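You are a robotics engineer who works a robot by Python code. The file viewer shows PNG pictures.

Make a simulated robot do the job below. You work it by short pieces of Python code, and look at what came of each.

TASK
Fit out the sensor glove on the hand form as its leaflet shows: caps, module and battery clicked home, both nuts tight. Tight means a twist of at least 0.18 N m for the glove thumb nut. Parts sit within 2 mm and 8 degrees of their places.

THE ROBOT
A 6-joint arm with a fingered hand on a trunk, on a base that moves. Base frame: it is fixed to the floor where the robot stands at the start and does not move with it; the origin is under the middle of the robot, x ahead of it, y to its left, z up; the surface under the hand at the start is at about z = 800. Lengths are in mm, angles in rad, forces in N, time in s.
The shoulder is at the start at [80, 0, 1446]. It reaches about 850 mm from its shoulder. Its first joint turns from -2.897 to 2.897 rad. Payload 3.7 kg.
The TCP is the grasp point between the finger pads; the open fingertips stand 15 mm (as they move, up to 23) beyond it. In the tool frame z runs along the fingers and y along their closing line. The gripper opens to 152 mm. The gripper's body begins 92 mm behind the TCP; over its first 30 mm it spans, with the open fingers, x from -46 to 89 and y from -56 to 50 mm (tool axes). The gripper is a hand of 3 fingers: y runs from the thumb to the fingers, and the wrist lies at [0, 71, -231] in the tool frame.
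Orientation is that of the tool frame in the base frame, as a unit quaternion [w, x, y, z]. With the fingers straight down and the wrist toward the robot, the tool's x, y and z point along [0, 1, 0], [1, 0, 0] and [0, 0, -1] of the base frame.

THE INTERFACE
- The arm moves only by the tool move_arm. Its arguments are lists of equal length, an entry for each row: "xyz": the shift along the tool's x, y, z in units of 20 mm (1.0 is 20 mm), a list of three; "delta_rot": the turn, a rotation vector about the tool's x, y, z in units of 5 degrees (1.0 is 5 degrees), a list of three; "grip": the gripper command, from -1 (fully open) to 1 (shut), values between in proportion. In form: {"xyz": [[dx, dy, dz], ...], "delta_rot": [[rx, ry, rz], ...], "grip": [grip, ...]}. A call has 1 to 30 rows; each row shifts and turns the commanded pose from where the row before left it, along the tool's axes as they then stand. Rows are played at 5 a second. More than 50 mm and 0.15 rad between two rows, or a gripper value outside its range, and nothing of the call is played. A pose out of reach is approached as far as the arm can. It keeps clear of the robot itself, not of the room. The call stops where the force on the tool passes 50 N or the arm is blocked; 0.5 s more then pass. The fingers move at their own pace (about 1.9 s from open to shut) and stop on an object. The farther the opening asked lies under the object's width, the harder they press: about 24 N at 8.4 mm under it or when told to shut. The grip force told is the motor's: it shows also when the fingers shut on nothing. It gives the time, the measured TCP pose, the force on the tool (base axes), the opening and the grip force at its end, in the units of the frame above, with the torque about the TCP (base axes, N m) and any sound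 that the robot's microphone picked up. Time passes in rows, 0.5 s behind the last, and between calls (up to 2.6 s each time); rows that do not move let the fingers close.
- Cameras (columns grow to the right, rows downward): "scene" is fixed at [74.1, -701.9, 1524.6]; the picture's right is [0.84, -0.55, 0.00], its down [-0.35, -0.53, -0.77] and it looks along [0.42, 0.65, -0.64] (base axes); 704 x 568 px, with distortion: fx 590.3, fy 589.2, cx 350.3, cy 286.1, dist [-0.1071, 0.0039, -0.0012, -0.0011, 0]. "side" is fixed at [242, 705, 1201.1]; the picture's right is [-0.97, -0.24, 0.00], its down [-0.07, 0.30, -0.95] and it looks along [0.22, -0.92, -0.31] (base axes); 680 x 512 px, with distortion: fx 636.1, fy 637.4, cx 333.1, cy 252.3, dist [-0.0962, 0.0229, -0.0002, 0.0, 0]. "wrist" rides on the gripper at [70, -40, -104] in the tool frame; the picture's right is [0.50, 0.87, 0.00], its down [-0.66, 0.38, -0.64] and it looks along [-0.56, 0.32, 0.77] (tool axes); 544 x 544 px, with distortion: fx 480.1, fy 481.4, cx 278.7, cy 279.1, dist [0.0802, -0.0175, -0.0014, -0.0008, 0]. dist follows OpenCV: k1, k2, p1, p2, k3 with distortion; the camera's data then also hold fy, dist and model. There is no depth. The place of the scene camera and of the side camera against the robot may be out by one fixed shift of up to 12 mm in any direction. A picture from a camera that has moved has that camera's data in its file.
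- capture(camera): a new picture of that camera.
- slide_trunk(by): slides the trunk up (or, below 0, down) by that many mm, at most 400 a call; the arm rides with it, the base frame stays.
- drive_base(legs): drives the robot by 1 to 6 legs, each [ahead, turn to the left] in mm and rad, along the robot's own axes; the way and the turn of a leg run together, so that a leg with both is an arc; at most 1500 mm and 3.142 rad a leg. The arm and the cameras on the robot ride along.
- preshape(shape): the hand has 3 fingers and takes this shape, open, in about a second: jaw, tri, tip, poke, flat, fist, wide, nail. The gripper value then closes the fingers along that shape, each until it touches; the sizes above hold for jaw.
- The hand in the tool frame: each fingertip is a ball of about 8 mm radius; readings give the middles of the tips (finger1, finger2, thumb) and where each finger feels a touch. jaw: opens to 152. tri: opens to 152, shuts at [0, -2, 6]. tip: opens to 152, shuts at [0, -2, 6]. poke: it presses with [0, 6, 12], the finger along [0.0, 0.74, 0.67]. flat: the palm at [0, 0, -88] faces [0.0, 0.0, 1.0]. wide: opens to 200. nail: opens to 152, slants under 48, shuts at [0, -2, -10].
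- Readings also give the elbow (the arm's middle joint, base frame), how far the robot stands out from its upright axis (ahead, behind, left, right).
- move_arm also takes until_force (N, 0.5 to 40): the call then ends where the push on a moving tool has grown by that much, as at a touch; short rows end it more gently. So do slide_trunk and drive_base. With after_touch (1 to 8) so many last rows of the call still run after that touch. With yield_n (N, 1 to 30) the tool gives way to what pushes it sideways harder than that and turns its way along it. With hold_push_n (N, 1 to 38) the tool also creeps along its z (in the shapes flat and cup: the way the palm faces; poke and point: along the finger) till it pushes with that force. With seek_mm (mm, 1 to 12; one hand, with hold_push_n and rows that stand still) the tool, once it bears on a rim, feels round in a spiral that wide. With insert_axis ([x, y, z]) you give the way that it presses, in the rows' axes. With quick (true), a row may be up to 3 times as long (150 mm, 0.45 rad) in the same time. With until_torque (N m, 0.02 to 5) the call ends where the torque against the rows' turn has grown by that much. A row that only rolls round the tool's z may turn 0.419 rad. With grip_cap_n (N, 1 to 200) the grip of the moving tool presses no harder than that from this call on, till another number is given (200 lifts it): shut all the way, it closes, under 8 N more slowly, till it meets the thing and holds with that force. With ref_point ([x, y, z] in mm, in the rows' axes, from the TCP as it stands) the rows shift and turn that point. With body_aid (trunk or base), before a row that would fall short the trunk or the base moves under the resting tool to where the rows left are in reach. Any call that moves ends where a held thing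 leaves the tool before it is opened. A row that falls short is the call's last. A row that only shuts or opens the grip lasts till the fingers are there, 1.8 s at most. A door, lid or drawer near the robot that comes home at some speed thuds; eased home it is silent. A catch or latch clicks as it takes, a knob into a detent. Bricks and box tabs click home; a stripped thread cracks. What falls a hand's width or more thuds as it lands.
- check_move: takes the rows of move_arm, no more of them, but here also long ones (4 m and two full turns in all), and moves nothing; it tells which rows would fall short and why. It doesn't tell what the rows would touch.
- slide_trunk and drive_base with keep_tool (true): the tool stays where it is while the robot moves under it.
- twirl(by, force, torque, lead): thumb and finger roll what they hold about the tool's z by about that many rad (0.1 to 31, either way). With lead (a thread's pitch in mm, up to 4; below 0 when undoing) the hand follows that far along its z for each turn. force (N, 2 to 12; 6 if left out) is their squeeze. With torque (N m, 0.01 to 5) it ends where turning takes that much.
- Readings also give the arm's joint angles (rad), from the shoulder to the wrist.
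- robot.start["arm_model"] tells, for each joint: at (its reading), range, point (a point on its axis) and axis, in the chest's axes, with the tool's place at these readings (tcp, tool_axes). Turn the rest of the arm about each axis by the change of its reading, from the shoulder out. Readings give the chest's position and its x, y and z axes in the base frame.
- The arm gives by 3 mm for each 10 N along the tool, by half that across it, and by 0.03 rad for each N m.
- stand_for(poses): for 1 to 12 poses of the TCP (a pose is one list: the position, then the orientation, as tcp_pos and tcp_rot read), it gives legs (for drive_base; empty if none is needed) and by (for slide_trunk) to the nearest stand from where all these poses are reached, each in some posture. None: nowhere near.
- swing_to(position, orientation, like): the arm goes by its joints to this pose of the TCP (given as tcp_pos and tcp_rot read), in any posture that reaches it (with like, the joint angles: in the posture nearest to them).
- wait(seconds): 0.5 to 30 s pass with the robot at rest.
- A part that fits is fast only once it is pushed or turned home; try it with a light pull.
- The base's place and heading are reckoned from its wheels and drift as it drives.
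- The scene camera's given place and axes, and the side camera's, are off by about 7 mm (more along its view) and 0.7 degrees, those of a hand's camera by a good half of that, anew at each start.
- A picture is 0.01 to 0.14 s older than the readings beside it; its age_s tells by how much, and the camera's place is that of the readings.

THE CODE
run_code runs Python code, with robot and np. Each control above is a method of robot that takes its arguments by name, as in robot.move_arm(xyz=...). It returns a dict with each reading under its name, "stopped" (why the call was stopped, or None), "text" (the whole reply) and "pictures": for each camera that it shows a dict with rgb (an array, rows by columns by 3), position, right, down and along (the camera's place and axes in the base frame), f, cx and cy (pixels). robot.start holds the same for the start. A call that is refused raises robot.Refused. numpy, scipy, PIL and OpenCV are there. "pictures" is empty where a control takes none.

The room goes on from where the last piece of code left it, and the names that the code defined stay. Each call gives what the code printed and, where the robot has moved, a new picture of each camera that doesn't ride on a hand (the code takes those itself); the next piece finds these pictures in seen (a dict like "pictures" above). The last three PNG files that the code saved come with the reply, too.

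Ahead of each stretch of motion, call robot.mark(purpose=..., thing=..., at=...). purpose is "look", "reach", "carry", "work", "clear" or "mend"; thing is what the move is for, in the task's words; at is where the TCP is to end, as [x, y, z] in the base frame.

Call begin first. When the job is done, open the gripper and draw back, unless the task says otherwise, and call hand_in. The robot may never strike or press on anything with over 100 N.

Request:
begin()

```text
The code runs in /workdir/runs/start0.
time: 0.0
tcp_pos: [535.7, -39.6, 923.2]
tcp_rot: [0.001, 0.708, 0.707, 0.0]
force: [0.1, -0.2, 0.0]
moment: [-0.04, 0.05, 0.03]
finger_gap: 151.6
finger_force: 0.0
shape: jaw
fingertips: [[72.6, 41.9, 6.0], [-72.7, 42.0, 6.8], [0.0, -83.9, 6.7]]
joint angles: [0.077, 0.874, 0.0, 0.44, -0.054, -2.011, -0.082]
elbow: [363.8, -19.2, 1255.0]
trunk travel left (down, up): [-806.0, 34.0]
robot x, y, heading: [-0.8, 1.5, 0.003]
stands out: [660.0, 268.0, 304.0, 304.0]
chest position: [1.0, 0.7, 1446.1]
chest axes: [[1.0, 0.0, 0.0], [0.0, 1.0, 0.0], [0.0, 0.0, 1.0]]
at 0 s; pictures: scene, side
```

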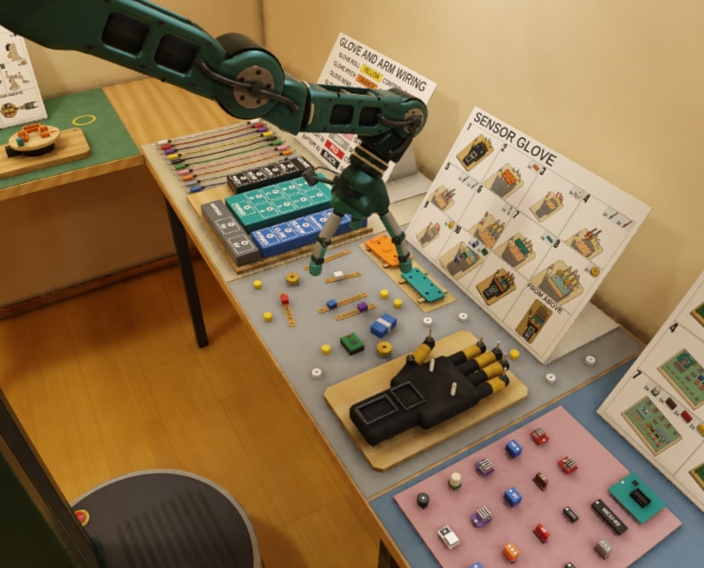

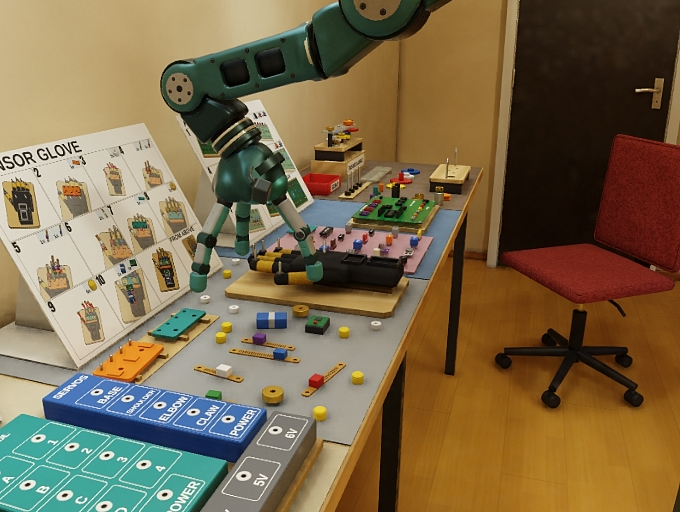

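```python
from PIL import Image
import cv2, json
print(robot.start.keys())
print(robot.start['arm_model'])
for k,p in robot.start['pictures'].items():
    print(k,{a:b for a,b in p.items() if a!='rgb'})
w=robot.capture(camera='wrist')
print(w.keys())
print(w['text'])
pw=w['pictures']['wrist']
print({a:b for a,b in pw.items() if a!='rgb'})
Image.fromarray(pw['rgb']).resize((1088,1088),Image.LANCZOS).save('w.png')
sc=robot.start['pictures']['scene']['rgb']
Image.fromarray(sc).crop((400,95,660,370)).resize((1300,1375),Image.LANCZOS).save('a.png')
sd=robot.start['pictures']['side']['rgb']
Image.fromarray(sd).crop((0,115,220,375)).resize((1100,1300),Image.LANCZOS).save('b.png')
```

```text
dict_keys(['stopped', 'text', 'time', 'tcp_pos', 'tcp_rot', 'force', 'moment', 'finger_gap', 'finger_force', 'shape', 'fingertips', 'joint angles', 'elbow', 'trunk travel left (down, up)', 'robot x, y, heading', 'stands out', 'chest position', 'chest axes', 'pictures', 'arm_model'])
{'at': [0.07592, 0.87476, 0.0, 0.43912, -0.05393, -2.0101, -0.08116], 'range': [[-2.86234, 2.86234], [-1.15192, 2.16421], [0.0, 0.0], [0.03491, 2.56563], [-2.86234, 2.86234], [-2.00713, 0.95993], [-3.00197, 3.00197]], 'point': [[79.9, 0.0, 98.3], [79.9, 0.0, 0.1], [158.3, -5.9, -65.6], [363.5, -21.6, -191.8], [435.4, -27.0, -247.0], [607.0, -40.1, -292.2], [562.0, -40.1, -345.9]], 'axis': [[0.0, 0.0, -1.0], [-0.0759, -0.9971, 0.0], [0.0, 0.0, 0.0], [-0.0759, -0.9971, 0.0], [0.9644, -0.0734, -0.254], [-0.0621, -0.9967, 0.0521], [-0.6427, 0.0, -0.7661]], 'slides': [False, False, False, False, False, False, False], 'tcp': [536.3, -40.1, -522.8], 'tool_axes': [[0.0, 1.0, 0.0], [1.0, 0.0, 0.0001], [0.0001, 0.0, -1.0]]}
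scene {'position': array([  74.1, -701.9, 1524.6]), 'right': array([ 0.8374, -0.5466,  0.    ]), 'down': array([-0.3473, -0.5321, -0.7722]), 'along': array([ 0.422 ,  0.6466, -0.6354]), 'f': 590.3, 'cx': 350.3, 'cy': 286.1, 'fy': 589.2, 'dist': array([-0.1071,  0.0039, -0.0012, -0.0011,  0.    ]), 'model': 'radial', 'age_s': 0.073}
wrist {'position': array([ 497.3,   27.5, 1027.4]), 'right': array([0.866 , 0.5001, 0.0017]), 'down': array([ 0.3817, -0.6631,  0.6439]), 'along': array([ 0.3231, -0.557 , -0.7651]), 'f': 480.1, 'cx': 278.7, 'cy': 279.1, 'fy': 481.4, 'dist': array([ 0.0802, -0.0175, -0.0014, -0.0008,  0.    ]), 'model': 'radial', 'age_s': 0.075}
side {'position': array([ 242. ,  705. , 1201.1]), 'right': array([-0.9719, -0.2356,  0.    ]), 'down': array([-0.0736,  0.3037, -0.9499]), 'along': array([ 0.2238, -0.9232, -0.3125]), 'f': 636.1, 'cx': 333.1, 'cy': 252.3, 'fy': 637.4, 'dist': array([-0.0962,  0.0229, -0.0002,  0.    ,  0.    ]), 'model': 'radial', 'age_s': 0.085}
dict_keys(['stopped', 'text', 'taken', 'pictures'])
taken
{'position': array([ 497.3,   27.5, 1027.4]), 'right': array([0.866 , 0.5001, 0.0017]), 'down': array([ 0.3817, -0.6631,  0.6439]), 'along': array([ 0.3231, -0.557 , -0.7651]), 'f': 480.1, 'cx': 278.7, 'cy': 279.1, 'fy': 481.4, 'dist': array([ 0.0802, -0.0175, -0.0014, -0.0008,  0.    ]), 'model': 'radial', 'age_s': 0.075}
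at 0 s; pictures: w.png, a.png, b.png
```

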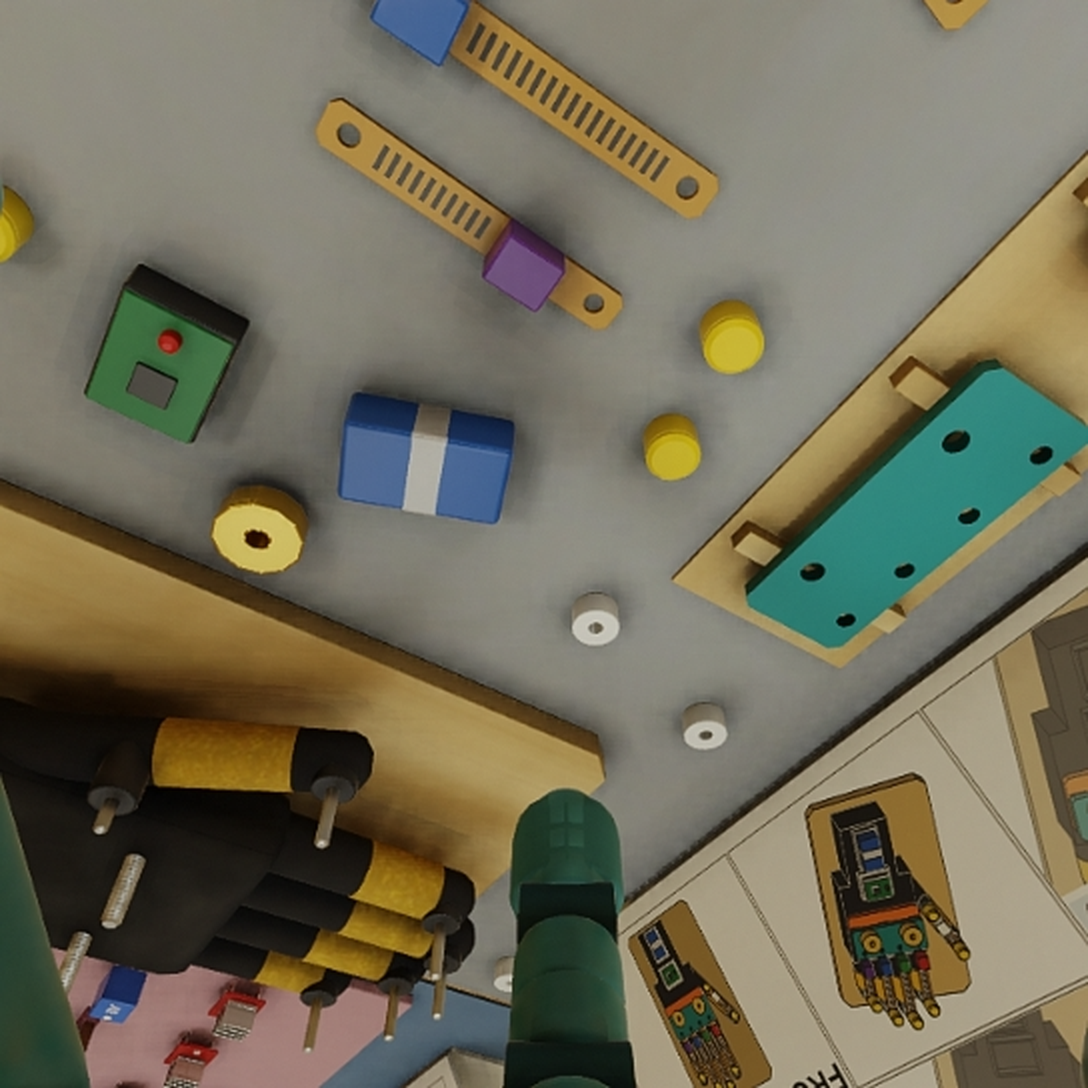

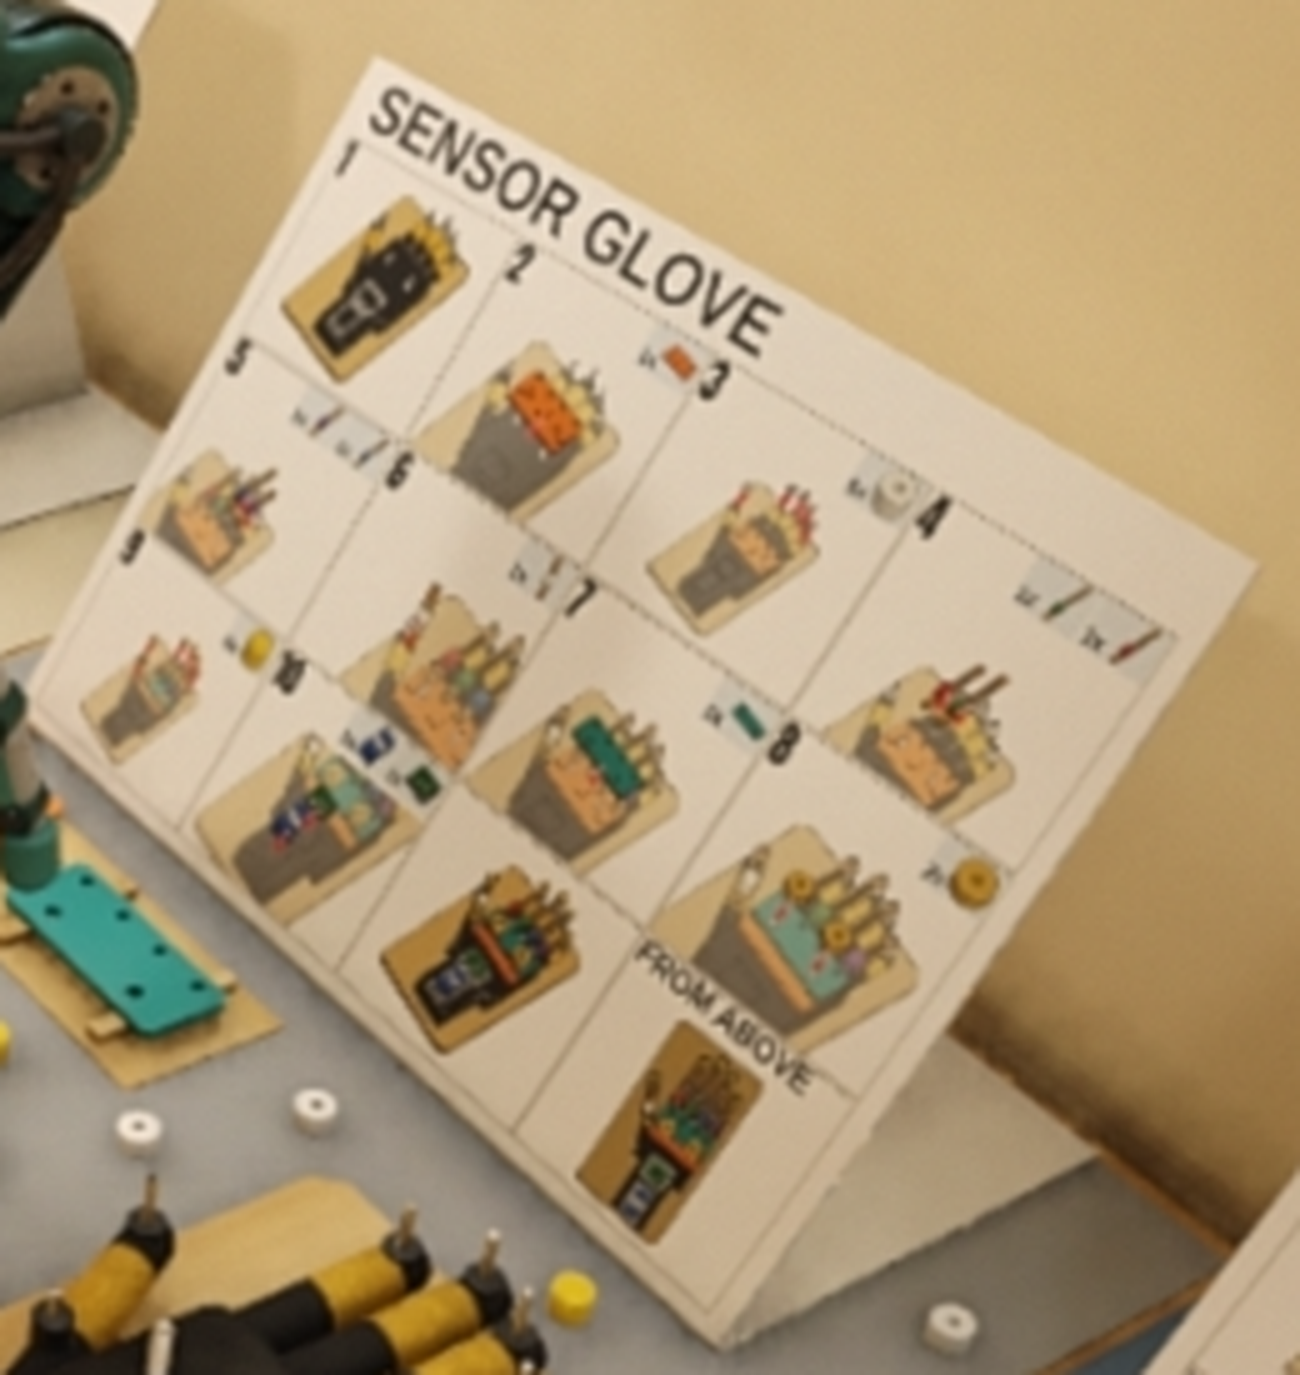

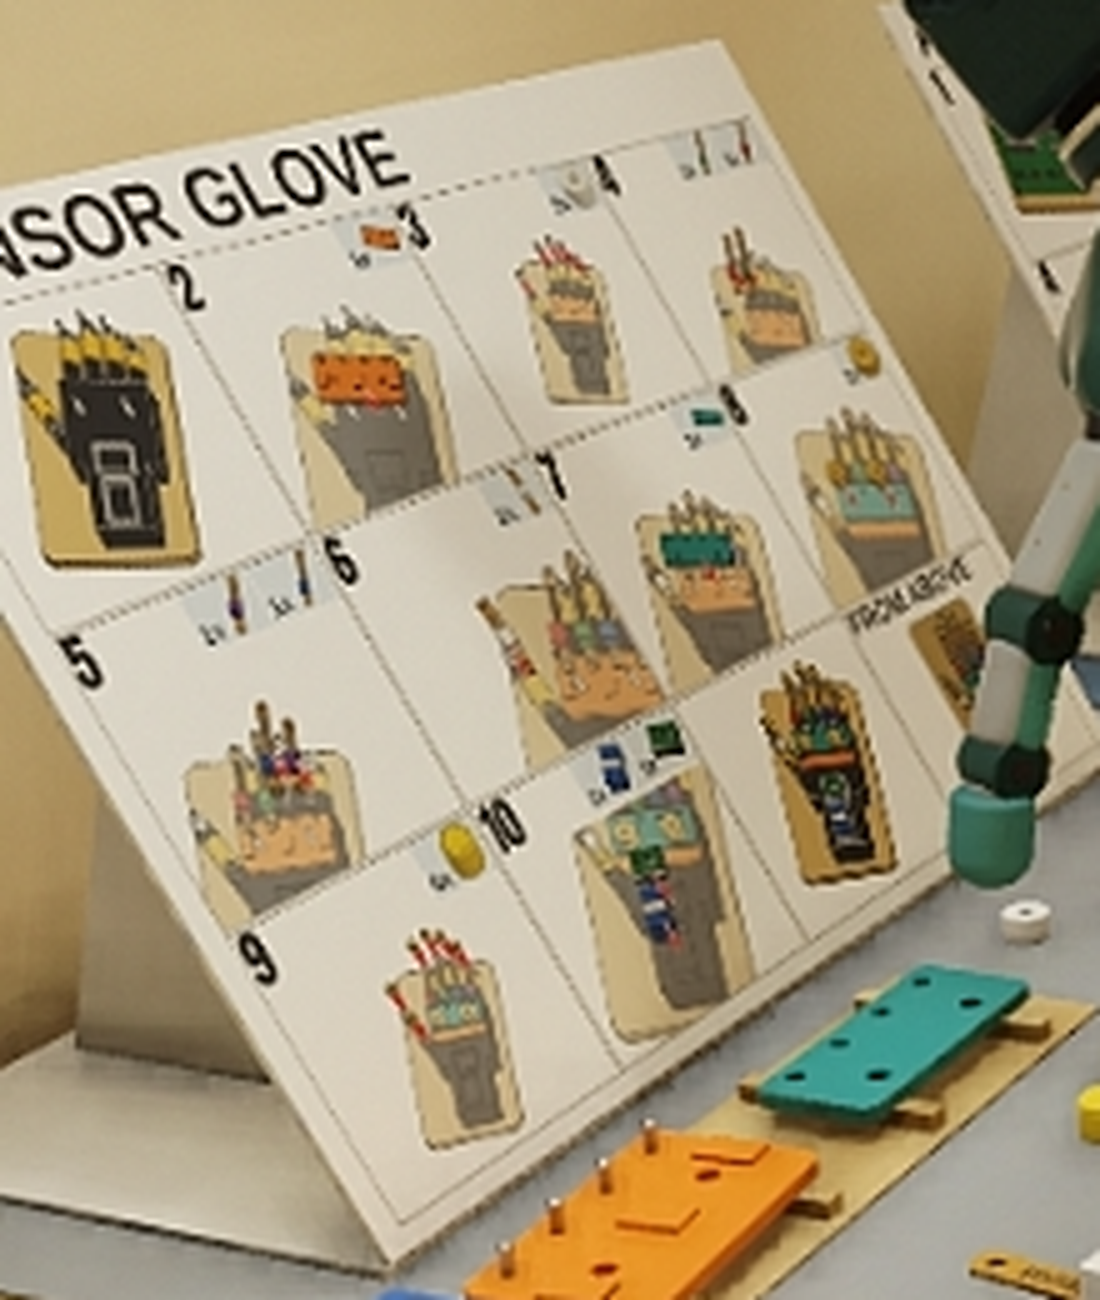

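```python
P0=dict(robot.start['pictures'])
P0['wrist']=pw
def crop(p,box,s,fn,grid=None):
    rgb=p['rgb'] if isinstance(p,dict) else p
    im=Image.fromarray(rgb).crop(box).resize((int((box[2]-box[0])*s),int((box[3]-box[1])*s)),Image.BICUBIC)
    if grid:
        from PIL import ImageDraw
        d=ImageDraw.Draw(im)
        for u in range((box[0]//grid+1)*grid,box[2],grid):
            x=(u+0.5-box[0])*s
            d.line([(x,0),(x,8)],fill=(255,0,0)); d.text((x+2,8),str(u),fill=(255,0,0))
        for v in range((box[1]//grid+1)*grid,box[3],grid):
            y=(v+0.5-box[1])*s
            d.line([(0,y),(8,y)],fill=(255,0,0)); d.text((10,y-5),str(v),fill=(255,0,0))
    im.save(fn); return im
crop(P0['scene'],(235,220,475,390),6,'a.png',20)
crop(P0['scene'],(315,310,615,480),5,'b.png',20)
crop(P0['side'],(85,230,425,430),4.5,'c.png',20)
```

```text
at 0 s; pictures: a.png, b.png, c.png
```

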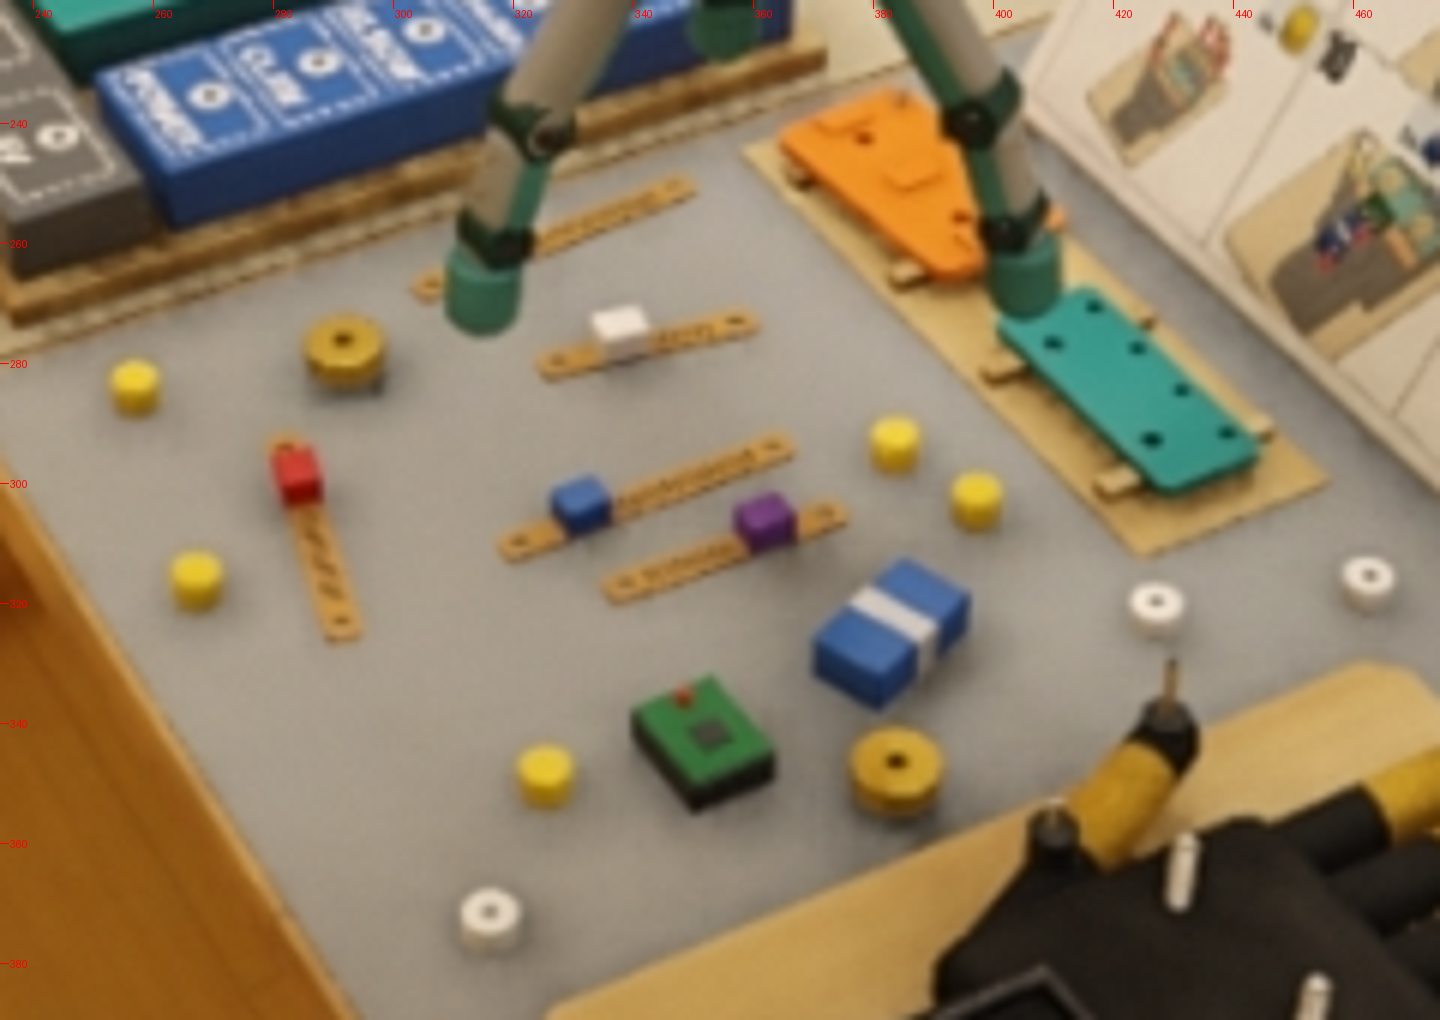

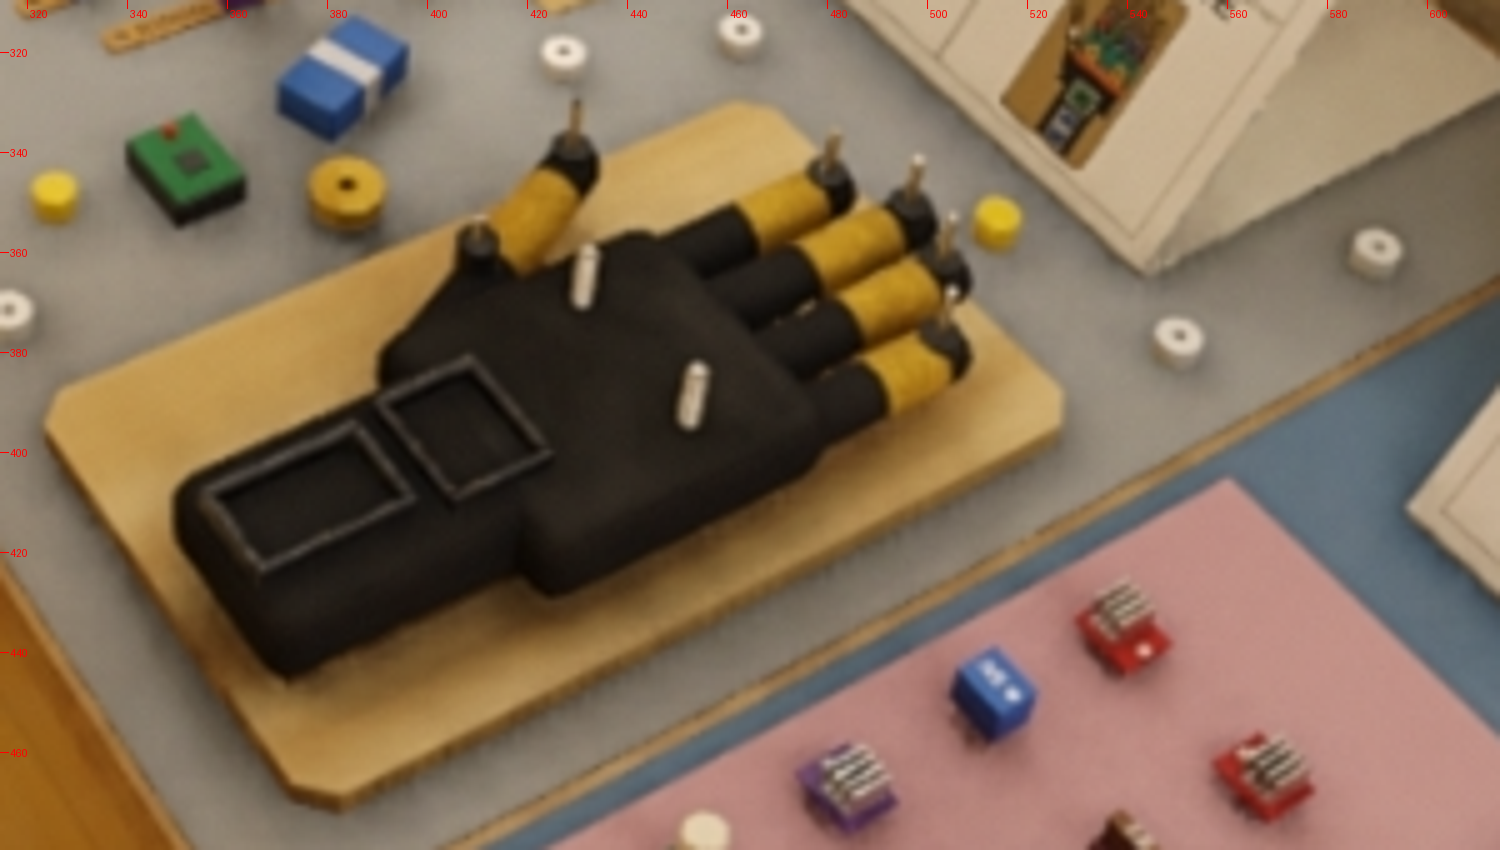

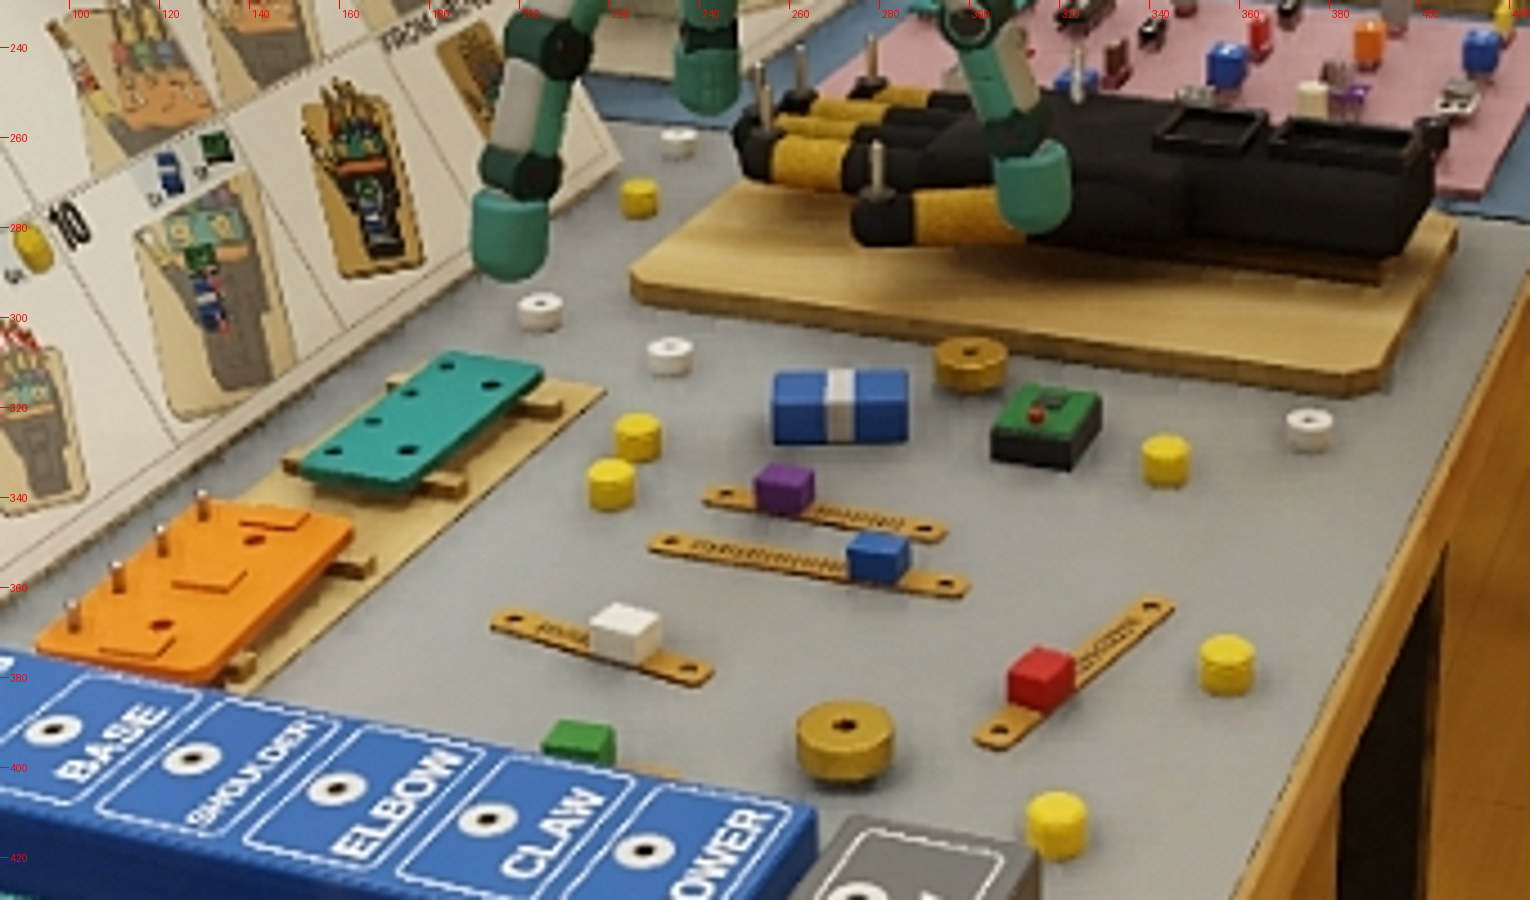

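```python
from scipy.spatial.transform import Rotation as Rot
from scipy.optimize import least_squares
np.set_printoptions(precision=2,suppress=True,linewidth=160)
def KD(p):
    return np.array([[p['f'],0,p['cx']],[0,p['fy'],p['cy']],[0,0,1.]]), np.array(p['dist'],float)
def Rc(p):
    R=np.array([p['right'],p['down'],p['along']],float).T
    u,s,vt=np.linalg.svd(R); return u@vt
def proj(p,X):
    X=np.atleast_2d(np.array(X,float)); K,D=KD(p)
    c=(X-p['position'])@Rc(p)
    x=c[:,0]/c[:,2]; y=c[:,1]/c[:,2]; r2=x*x+y*y
    k=1+D[0]*r2+D[1]*r2*r2+D[4]*r2**3
    xd=x*k+2*D[2]*x*y+D[3]*(r2+2*x*x); yd=y*k+D[2]*(r2+2*y*y)+2*D[3]*x*y
    return np.c_[K[0,0]*xd+K[0,2],K[1,1]*yd+K[1,2]]
def ray(p,uv):
    K,D=KD(p)
    n=cv2.undistortPointsIter(np.array(uv,float).reshape(-1,1,2),K,D,None,None,(cv2.TERM_CRITERIA_COUNT|cv2.TERM_CRITERIA_EPS,50,1e-10)).reshape(-1,2)
    d=np.c_[n,np.ones(len(n))]@Rc(p).T
    return d/np.linalg.norm(d,axis=1,keepdims=True)
def onz(p,uv,z):
    d=ray(p,uv); t=(z-p['position'][2])/d[:,2]
    return (p['position']+d*t[:,None]).squeeze()
def tri(obs):
    A=np.zeros((3,3));b=np.zeros(3)
    for p,uv in obs:
        d=ray(p,uv)[0]; M=np.eye(3)-np.outer(d,d); A+=M; b+=M@p['position']
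    X=np.linalg.solve(A,b)
    return X,[np.round(proj(p,X)[0]-uv,1) for p,uv in obs]
def a_(x,y): return (235+x/6-0.5,220+y/6-0.5)
def b_(x,y): return (315+x/5-0.5,310+y/5-0.5)
def c_(x,y): return (85+x/4.5-0.5,230+y/4.5-0.5)
def w_(x,y): return (x/2-0.5,y/2-0.5)
S,D_,W=P0['scene'],P0['side'],P0['wrist']
pts={
'nut1':[(S,a_(896,762)),(D_,c_(970,352)),(W,w_(257,539))],
'nut2':[(S,a_(343,340)),(D_,c_(845,725))],
'sp1':[(S,a_(1156,601)),(D_,c_(670,347)),(W,w_(596,627))],
'sp2':[(S,a_(1369,575)),(D_,c_(540,303)),(W,w_(705,734))],
'sp3':[(S,a_(490,911)),(D_,c_(1309,418))],
'sp4':[(S,b_(1179,335)),(D_,c_(678,135))],
'cap1':[(S,a_(896,434)),(D_,c_(611,471)),(W,w_(733,346))],
'cap2':[(S,a_(977,490)),(D_,c_(638,425)),(W,w_(672,456))],
'cap3':[(S,a_(546,764)),(D_,c_(1166,447))],
'cap4':[(S,a_(196,569)),(D_,c_(1227,649))],
'cap5':[(S,a_(135,376)),(D_,c_(1057,809))],
'cap6':[(S,b_(997,214)),(D_,c_(639,187))],
'tealA':[(S,a_(1053,343)),(D_,c_(408,450)),(W,w_(956,441))],
'tealB':[(S,a_(1152,440)),(D_,c_(491,385)),(W,w_(812,571))],
'teal1':[(S,a_(1094,306)),(D_,c_(332,451)),(W,w_(1041,455))],
'teal2':[(S,a_(1138,347)),(D_,c_(373,421)),(W,w_(969,516))],
'teal3':[(S,a_(1182,389)),(D_,c_(410,393)),(W,w_(905,570))],
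'teal4':[(S,a_(1227,433)),(D_,c_(447,366)),(W,w_(845,620))],
'orA':[(S,a_(864,138)),(D_,c_(161,625))],
'orB':[(S,a_(961,217)),(D_,c_(254,540))],
'thumbtip':[(S,b_(577,101)),(D_,c_(877,143)),(W,w_(322,843))],
'thumbbase':[(S,b_(479,219)),(W,w_(102,829))],
'f1':[(S,b_(836,134)),(D_,c_(762,62)),(W,w_(436,976))],
'f2':[(S,b_(919,158)),(W,w_(438,1015))],
'f3':[(S,b_(953,214)),(D_,c_(800,47)),(W,w_(390,1035))],
'f4':[(S,b_(954,289)),(D_,c_(872,37)),(W,w_(310,1047))],
'studA':[(S,b_(590,250)),(W,w_(113,920))],
'blueL':[(S,a_(518,542)),(D_,c_(945,583))],
'blueR':[(S,a_(773,446)),(D_,c_(671,541)),(W,w_(688,187))],
'purL':[(S,a_(622,584)),(D_,c_(925,528)),(W,w_(348,134))],
'purR':[(S,a_(826,513)),(D_,c_(725,494)),(W,w_(594,302))],
'whL':[(S,a_(558,361)),(D_,c_(688,668))],
'whR':[(S,a_(737,321)),(D_,c_(514,619))],
'redA':[(S,a_(286,447)),(D_,c_(1000,730))],
'redB':[(S,a_(341,621)),(D_,c_(1151,606))],
}
for k,o in pts.items():
    X,e=tri(o); print(k,X,e)
    if len(o)==3: print('     S+D',tri(o[:2])[0],' S+W',tri([o[0],o[2]])[0],' D+W',tri(o[1:])[0])
```

```text
nut1 [ 503.98 -152.24  821.21] [array([2.1, 0.2]), array([-1.5, -2. ]), array([ -6.7, -10.6])]
     S+D [ 501.31 -149.15  819.83]  S+W [ 504.83 -152.3   823.94]  D+W [ 508.54 -169.04  809.72]
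nut2 [461.78  97.83 823.14] [array([-0.3,  0.2]), array([-0.5, -0.3])]
sp1 [ 605.49 -137.61  818.91] [array([0.6, 0.5]), array([-0.6, -2.1]), array([-0.7, -6.1])]
     S+D [ 604.91 -135.48  817.24]  S+W [ 604.93 -138.16  822.16]  D+W [ 611.12 -148.43  810.74]
sp2 [ 664.89 -163.16  818.44] [array([0.1, 0.7]), array([-0.1, -1.6]), array([ 1.1, -3.2])]
     S+D [ 665.2  -161.63  817.24]  S+W [ 663.95 -163.7   821.05]  D+W [ 669.84 -171.5   812.38]
sp3 [ 381.09 -131.55  815.53] [array([ 0.2, -0.2]), array([0.3, 0.1])]
sp4 [ 688.35 -350.44  815.56] [array([-0.4,  0.5]), array([-0.4, -0.4])]
cap1 [583.99 -39.33 821.86] [array([1.6, 1.3]), array([ 0.1, -3.5]), array([  2.5, -13.3])]
     S+D [583.23 -33.99 820.11]  S+W [580.99 -41.62 829.7 ]  D+W [590.23 -49.04 811.68]
cap2 [589.3  -72.68 821.52] [array([1.1, 1. ]), array([-0.1, -3. ]), array([  1.1, -10. ])]
     S+D [588.73 -68.58 819.63]  S+W [587.35 -74.11 827.36]  D+W [595.39 -83.08 811.8 ]
cap3 [420.69 -94.63 818.02] [array([-0.1,  0.1]), array([-0.1, -0.1])]
cap4 [375.32  30.13 819.53] [array([ 0.1, -0. ]), array([0.1, 0. ])]
cap5 [399.44 120.3  821.13] [array([-0.1,  0.1]), array([-0.2, -0.1])]
cap6 [ 675.87 -279.42  818.33] [array([-0.3,  0.4]), array([-0.3, -0.3])]
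tealA [648.56 -32.68 824.16] [array([1. , 1.7]), array([ 0.8, -3.2]), array([ 7.1, -9.3])]
     S+D [648.93 -27.6  822.83]  S+W [643.35 -35.58 832.44]  D+W [655.66 -41.23 814.93]
tealB [645.65 -84.9  823.52] [array([0.5, 1.1]), array([ 0.4, -2.5]), array([ 3.4, -6.2])]
     S+D [646.1  -81.53 821.97]  S+W [642.94 -86.32 828.67]  D+W [651.98 -93.97 815.29]
teal1 [670.61 -25.4  824.29] [array([0.9, 1.9]), array([ 1.2, -3. ]), array([ 9.4, -8.4])]
     S+D [671.29 -20.15 823.31]  S+W [664.33 -28.72 832.94]  D+W [678.04 -33.67 815.17]
teal2 [669.19 -48.74 824.24] [array([0.6, 1.7]), array([ 0.7, -2.8]), array([ 6.7, -6.8])]
     S+D [669.9  -44.42 823.07]  S+W [664.6  -51.08 831.19]  D+W [676.01 -57.01 815.69]
teal3 [668.03 -71.68 823.93] [array([0.4, 1.4]), array([ 0.6, -2.6]), array([ 5.1, -5.6])]
     S+D [668.77 -68.05 822.65]  S+W [664.52 -73.41 829.61]  D+W [674.52 -80.13 815.83]
teal4 [666.53 -95.11 823.62] [array([0.3, 1.2]), array([ 0.4, -2.4]), array([ 3.8, -5. ])]
     S+D [667.24 -92.02 822.24]  S+W [663.82 -96.43 828.4 ]  D+W [ 672.88 -103.97  815.75]
orA [661.92  95.24 824.48] [array([-0.6,  0.9]), array([-1.3, -1.2])]
orB [663.55  41.53 823.77] [array([-0.6,  0.8]), array([-1.1, -1. ])]
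thumbtip [ 552.78 -201.85  873.94] [array([0.3, 0.2]), array([-2. , -1.1]), array([-5.3, -4.3])]
     S+D [ 550.87 -201.66  873.48]  S+W [ 554.41 -201.24  874.77]  D+W [ 558.24 -219.88  864.85]
thumbbase [ 500.21 -224.13  872.58] [array([ 2.3, -1.4]), array([-5.6, -5.6])]
f1 [ 613.71 -257.72  875.89] [array([ 0.8, -1.5]), array([-0.3,  2.6]), array([-4.5,  4.2])]
     S+D [ 611.81 -259.81  878.16]  S+W [ 615.01 -256.61  872.27]  D+W [ 599.41 -219.47  893.33]
f2 [ 627.78 -280.08  872.9 ] [array([ 0.2, -0.2]), array([-0.3, -0.4])]
f3 [ 618.17 -304.13  872.41] [array([-0.3,  0.4]), array([-1.8, -0.1]), array([-3.7,  0.2])]
     S+D [ 616.45 -305.03  873.19]  S+W [ 620.25 -303.29  871.87]  D+W [ 617.79 -303.95  872.21]
f4 [ 596.76 -326.84  871.62] [array([-0.3,  0.5]), array([-2.1, -0.3]), array([-4.5, -0.4])]
     S+D [ 594.63 -327.62  872.36]  S+W [ 599.14 -325.86  871.2 ]  D+W [ 604.26 -351.68  861.94]
studA [ 514.7  -257.26  878.74] [array([ 1.5, -1. ]), array([-3.3, -3.6])]
blueL [465.78  -3.68 811.21] [array([-0.1,  0.1]), array([-0.2, -0.1])]
blueR [555.59 -16.24 813.04] [array([2.2, 1.6]), array([-0.1, -3.8]), array([  1.6, -18.8])]
     S+D [553.98  -9.63 811.67]  S+W [552.76 -19.22 822.49]  D+W [561.31 -25.79 802.15]
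purL [485.39 -43.55 811.75] [array([3.5, 1.3]), array([-1. , -3.2]), array([ -8. , -23.9])]
     S+D [482.13 -36.57 810.93]  S+W [485.37 -44.97 817.86]  D+W [489.63 -55.3  800.28]
purR [551.55 -49.62 812.92] [array([1.9, 1.2]), array([-0.4, -3.4]), array([ -0.5, -14.6])]
     S+D [550.06 -44.28 811.24]  S+W [549.94 -51.38 819.93]  D+W [556.98 -60.11 802.22]
whL [519.7   62.34 812.58] [array([-0.4,  0.4]), array([-0.7, -0.5])]
whR [578.58  47.85 812.54] [array([-0.5,  0.6]), array([-1. , -0.8])]
redA [427.46  73.11 812.15] [array([-0.1,  0.1]), array([-0.2, -0.1])]
redB [404.52  -4.72 810.8 ] [array([ 0., -0.]), array([0., 0.])]
at 0 s; pictures: none, as the robot has not moved
```

```python
def la(x,y): return (400+x/5-0.5,95+y/5-0.5)
def lb(x,y): return (x/5-0.5,115+y/5-0.5)
TR=tri([(S,la(1260,565)),(D_,lb(720,40))]);print(TR)
BL=tri([(S,la(28,715)),(D_,lb(395,1268))]);print(BL)
BR=tri([(S,la(722,1345)),(D_,c_(622,162))]);print(BR)
TRp,BLp,BRp=TR[0],BL[0],BR[0]
TLp=BLp+TRp-BRp
print(TLp,proj(S,TLp),la(375,55))
def rect(p,O,ex,ey,w,h,s):
    gx,gy=np.meshgrid(np.arange(int(w*s))/s,np.arange(int(h*s))/s)
    X=O+gx[...,None]*ex+gy[...,None]*ey
    uv=proj(p,X.reshape(-1,3)).reshape(gx.shape+(2,)).astype(np.float32)
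    return cv2.remap(p['rgb'],uv[...,0],uv[...,1],cv2.INTER_CUBIC)
ex=(BRp-BLp);wd=np.linalg.norm(ex);ex/=wd
ey=(BRp-TRp);ht=np.linalg.norm(ey);ey/=ht
print(wd,ht)
# average several captures to cut grain
def avg(cam,n=6):
    ps=[robot.capture(camera=cam)['pictures'][cam] for i in range(n)]
    p=dict(ps[-1]); p['rgb']=np.mean([q['rgb'].astype(float) for q in ps],0).round().astype(np.uint8); return p
Image.fromarray(rect(S,TLp,ex,ey,wd,ht,4.5)).save('a.png')
Image.fromarray(rect(D_,TLp,ex,ey,wd,ht,4.5)).save('b.png')
crop(W,(290,370,544,544),6,'c.png').rotate(180).save('c.png')
```

```text
(array([ 848.89, -335.06, 1071.19]), [array([-0.8,  2. ]), array([-0.9, -1.5])])
(array([727.34,  90.83, 813.97]), [array([-0.7,  1.2]), array([-1.7, -1.6])])
(array([ 702.88, -323.14,  812.36]), [array([-0.7,  0.9]), array([-0.8, -0.7])])
[ 873.35   78.9  1072.81] [[475.14 109.04]] (474.5, 105.5)
414.68673880330954 297.41722298826835
at 0 s; pictures: a.png, b.png, c.png
```

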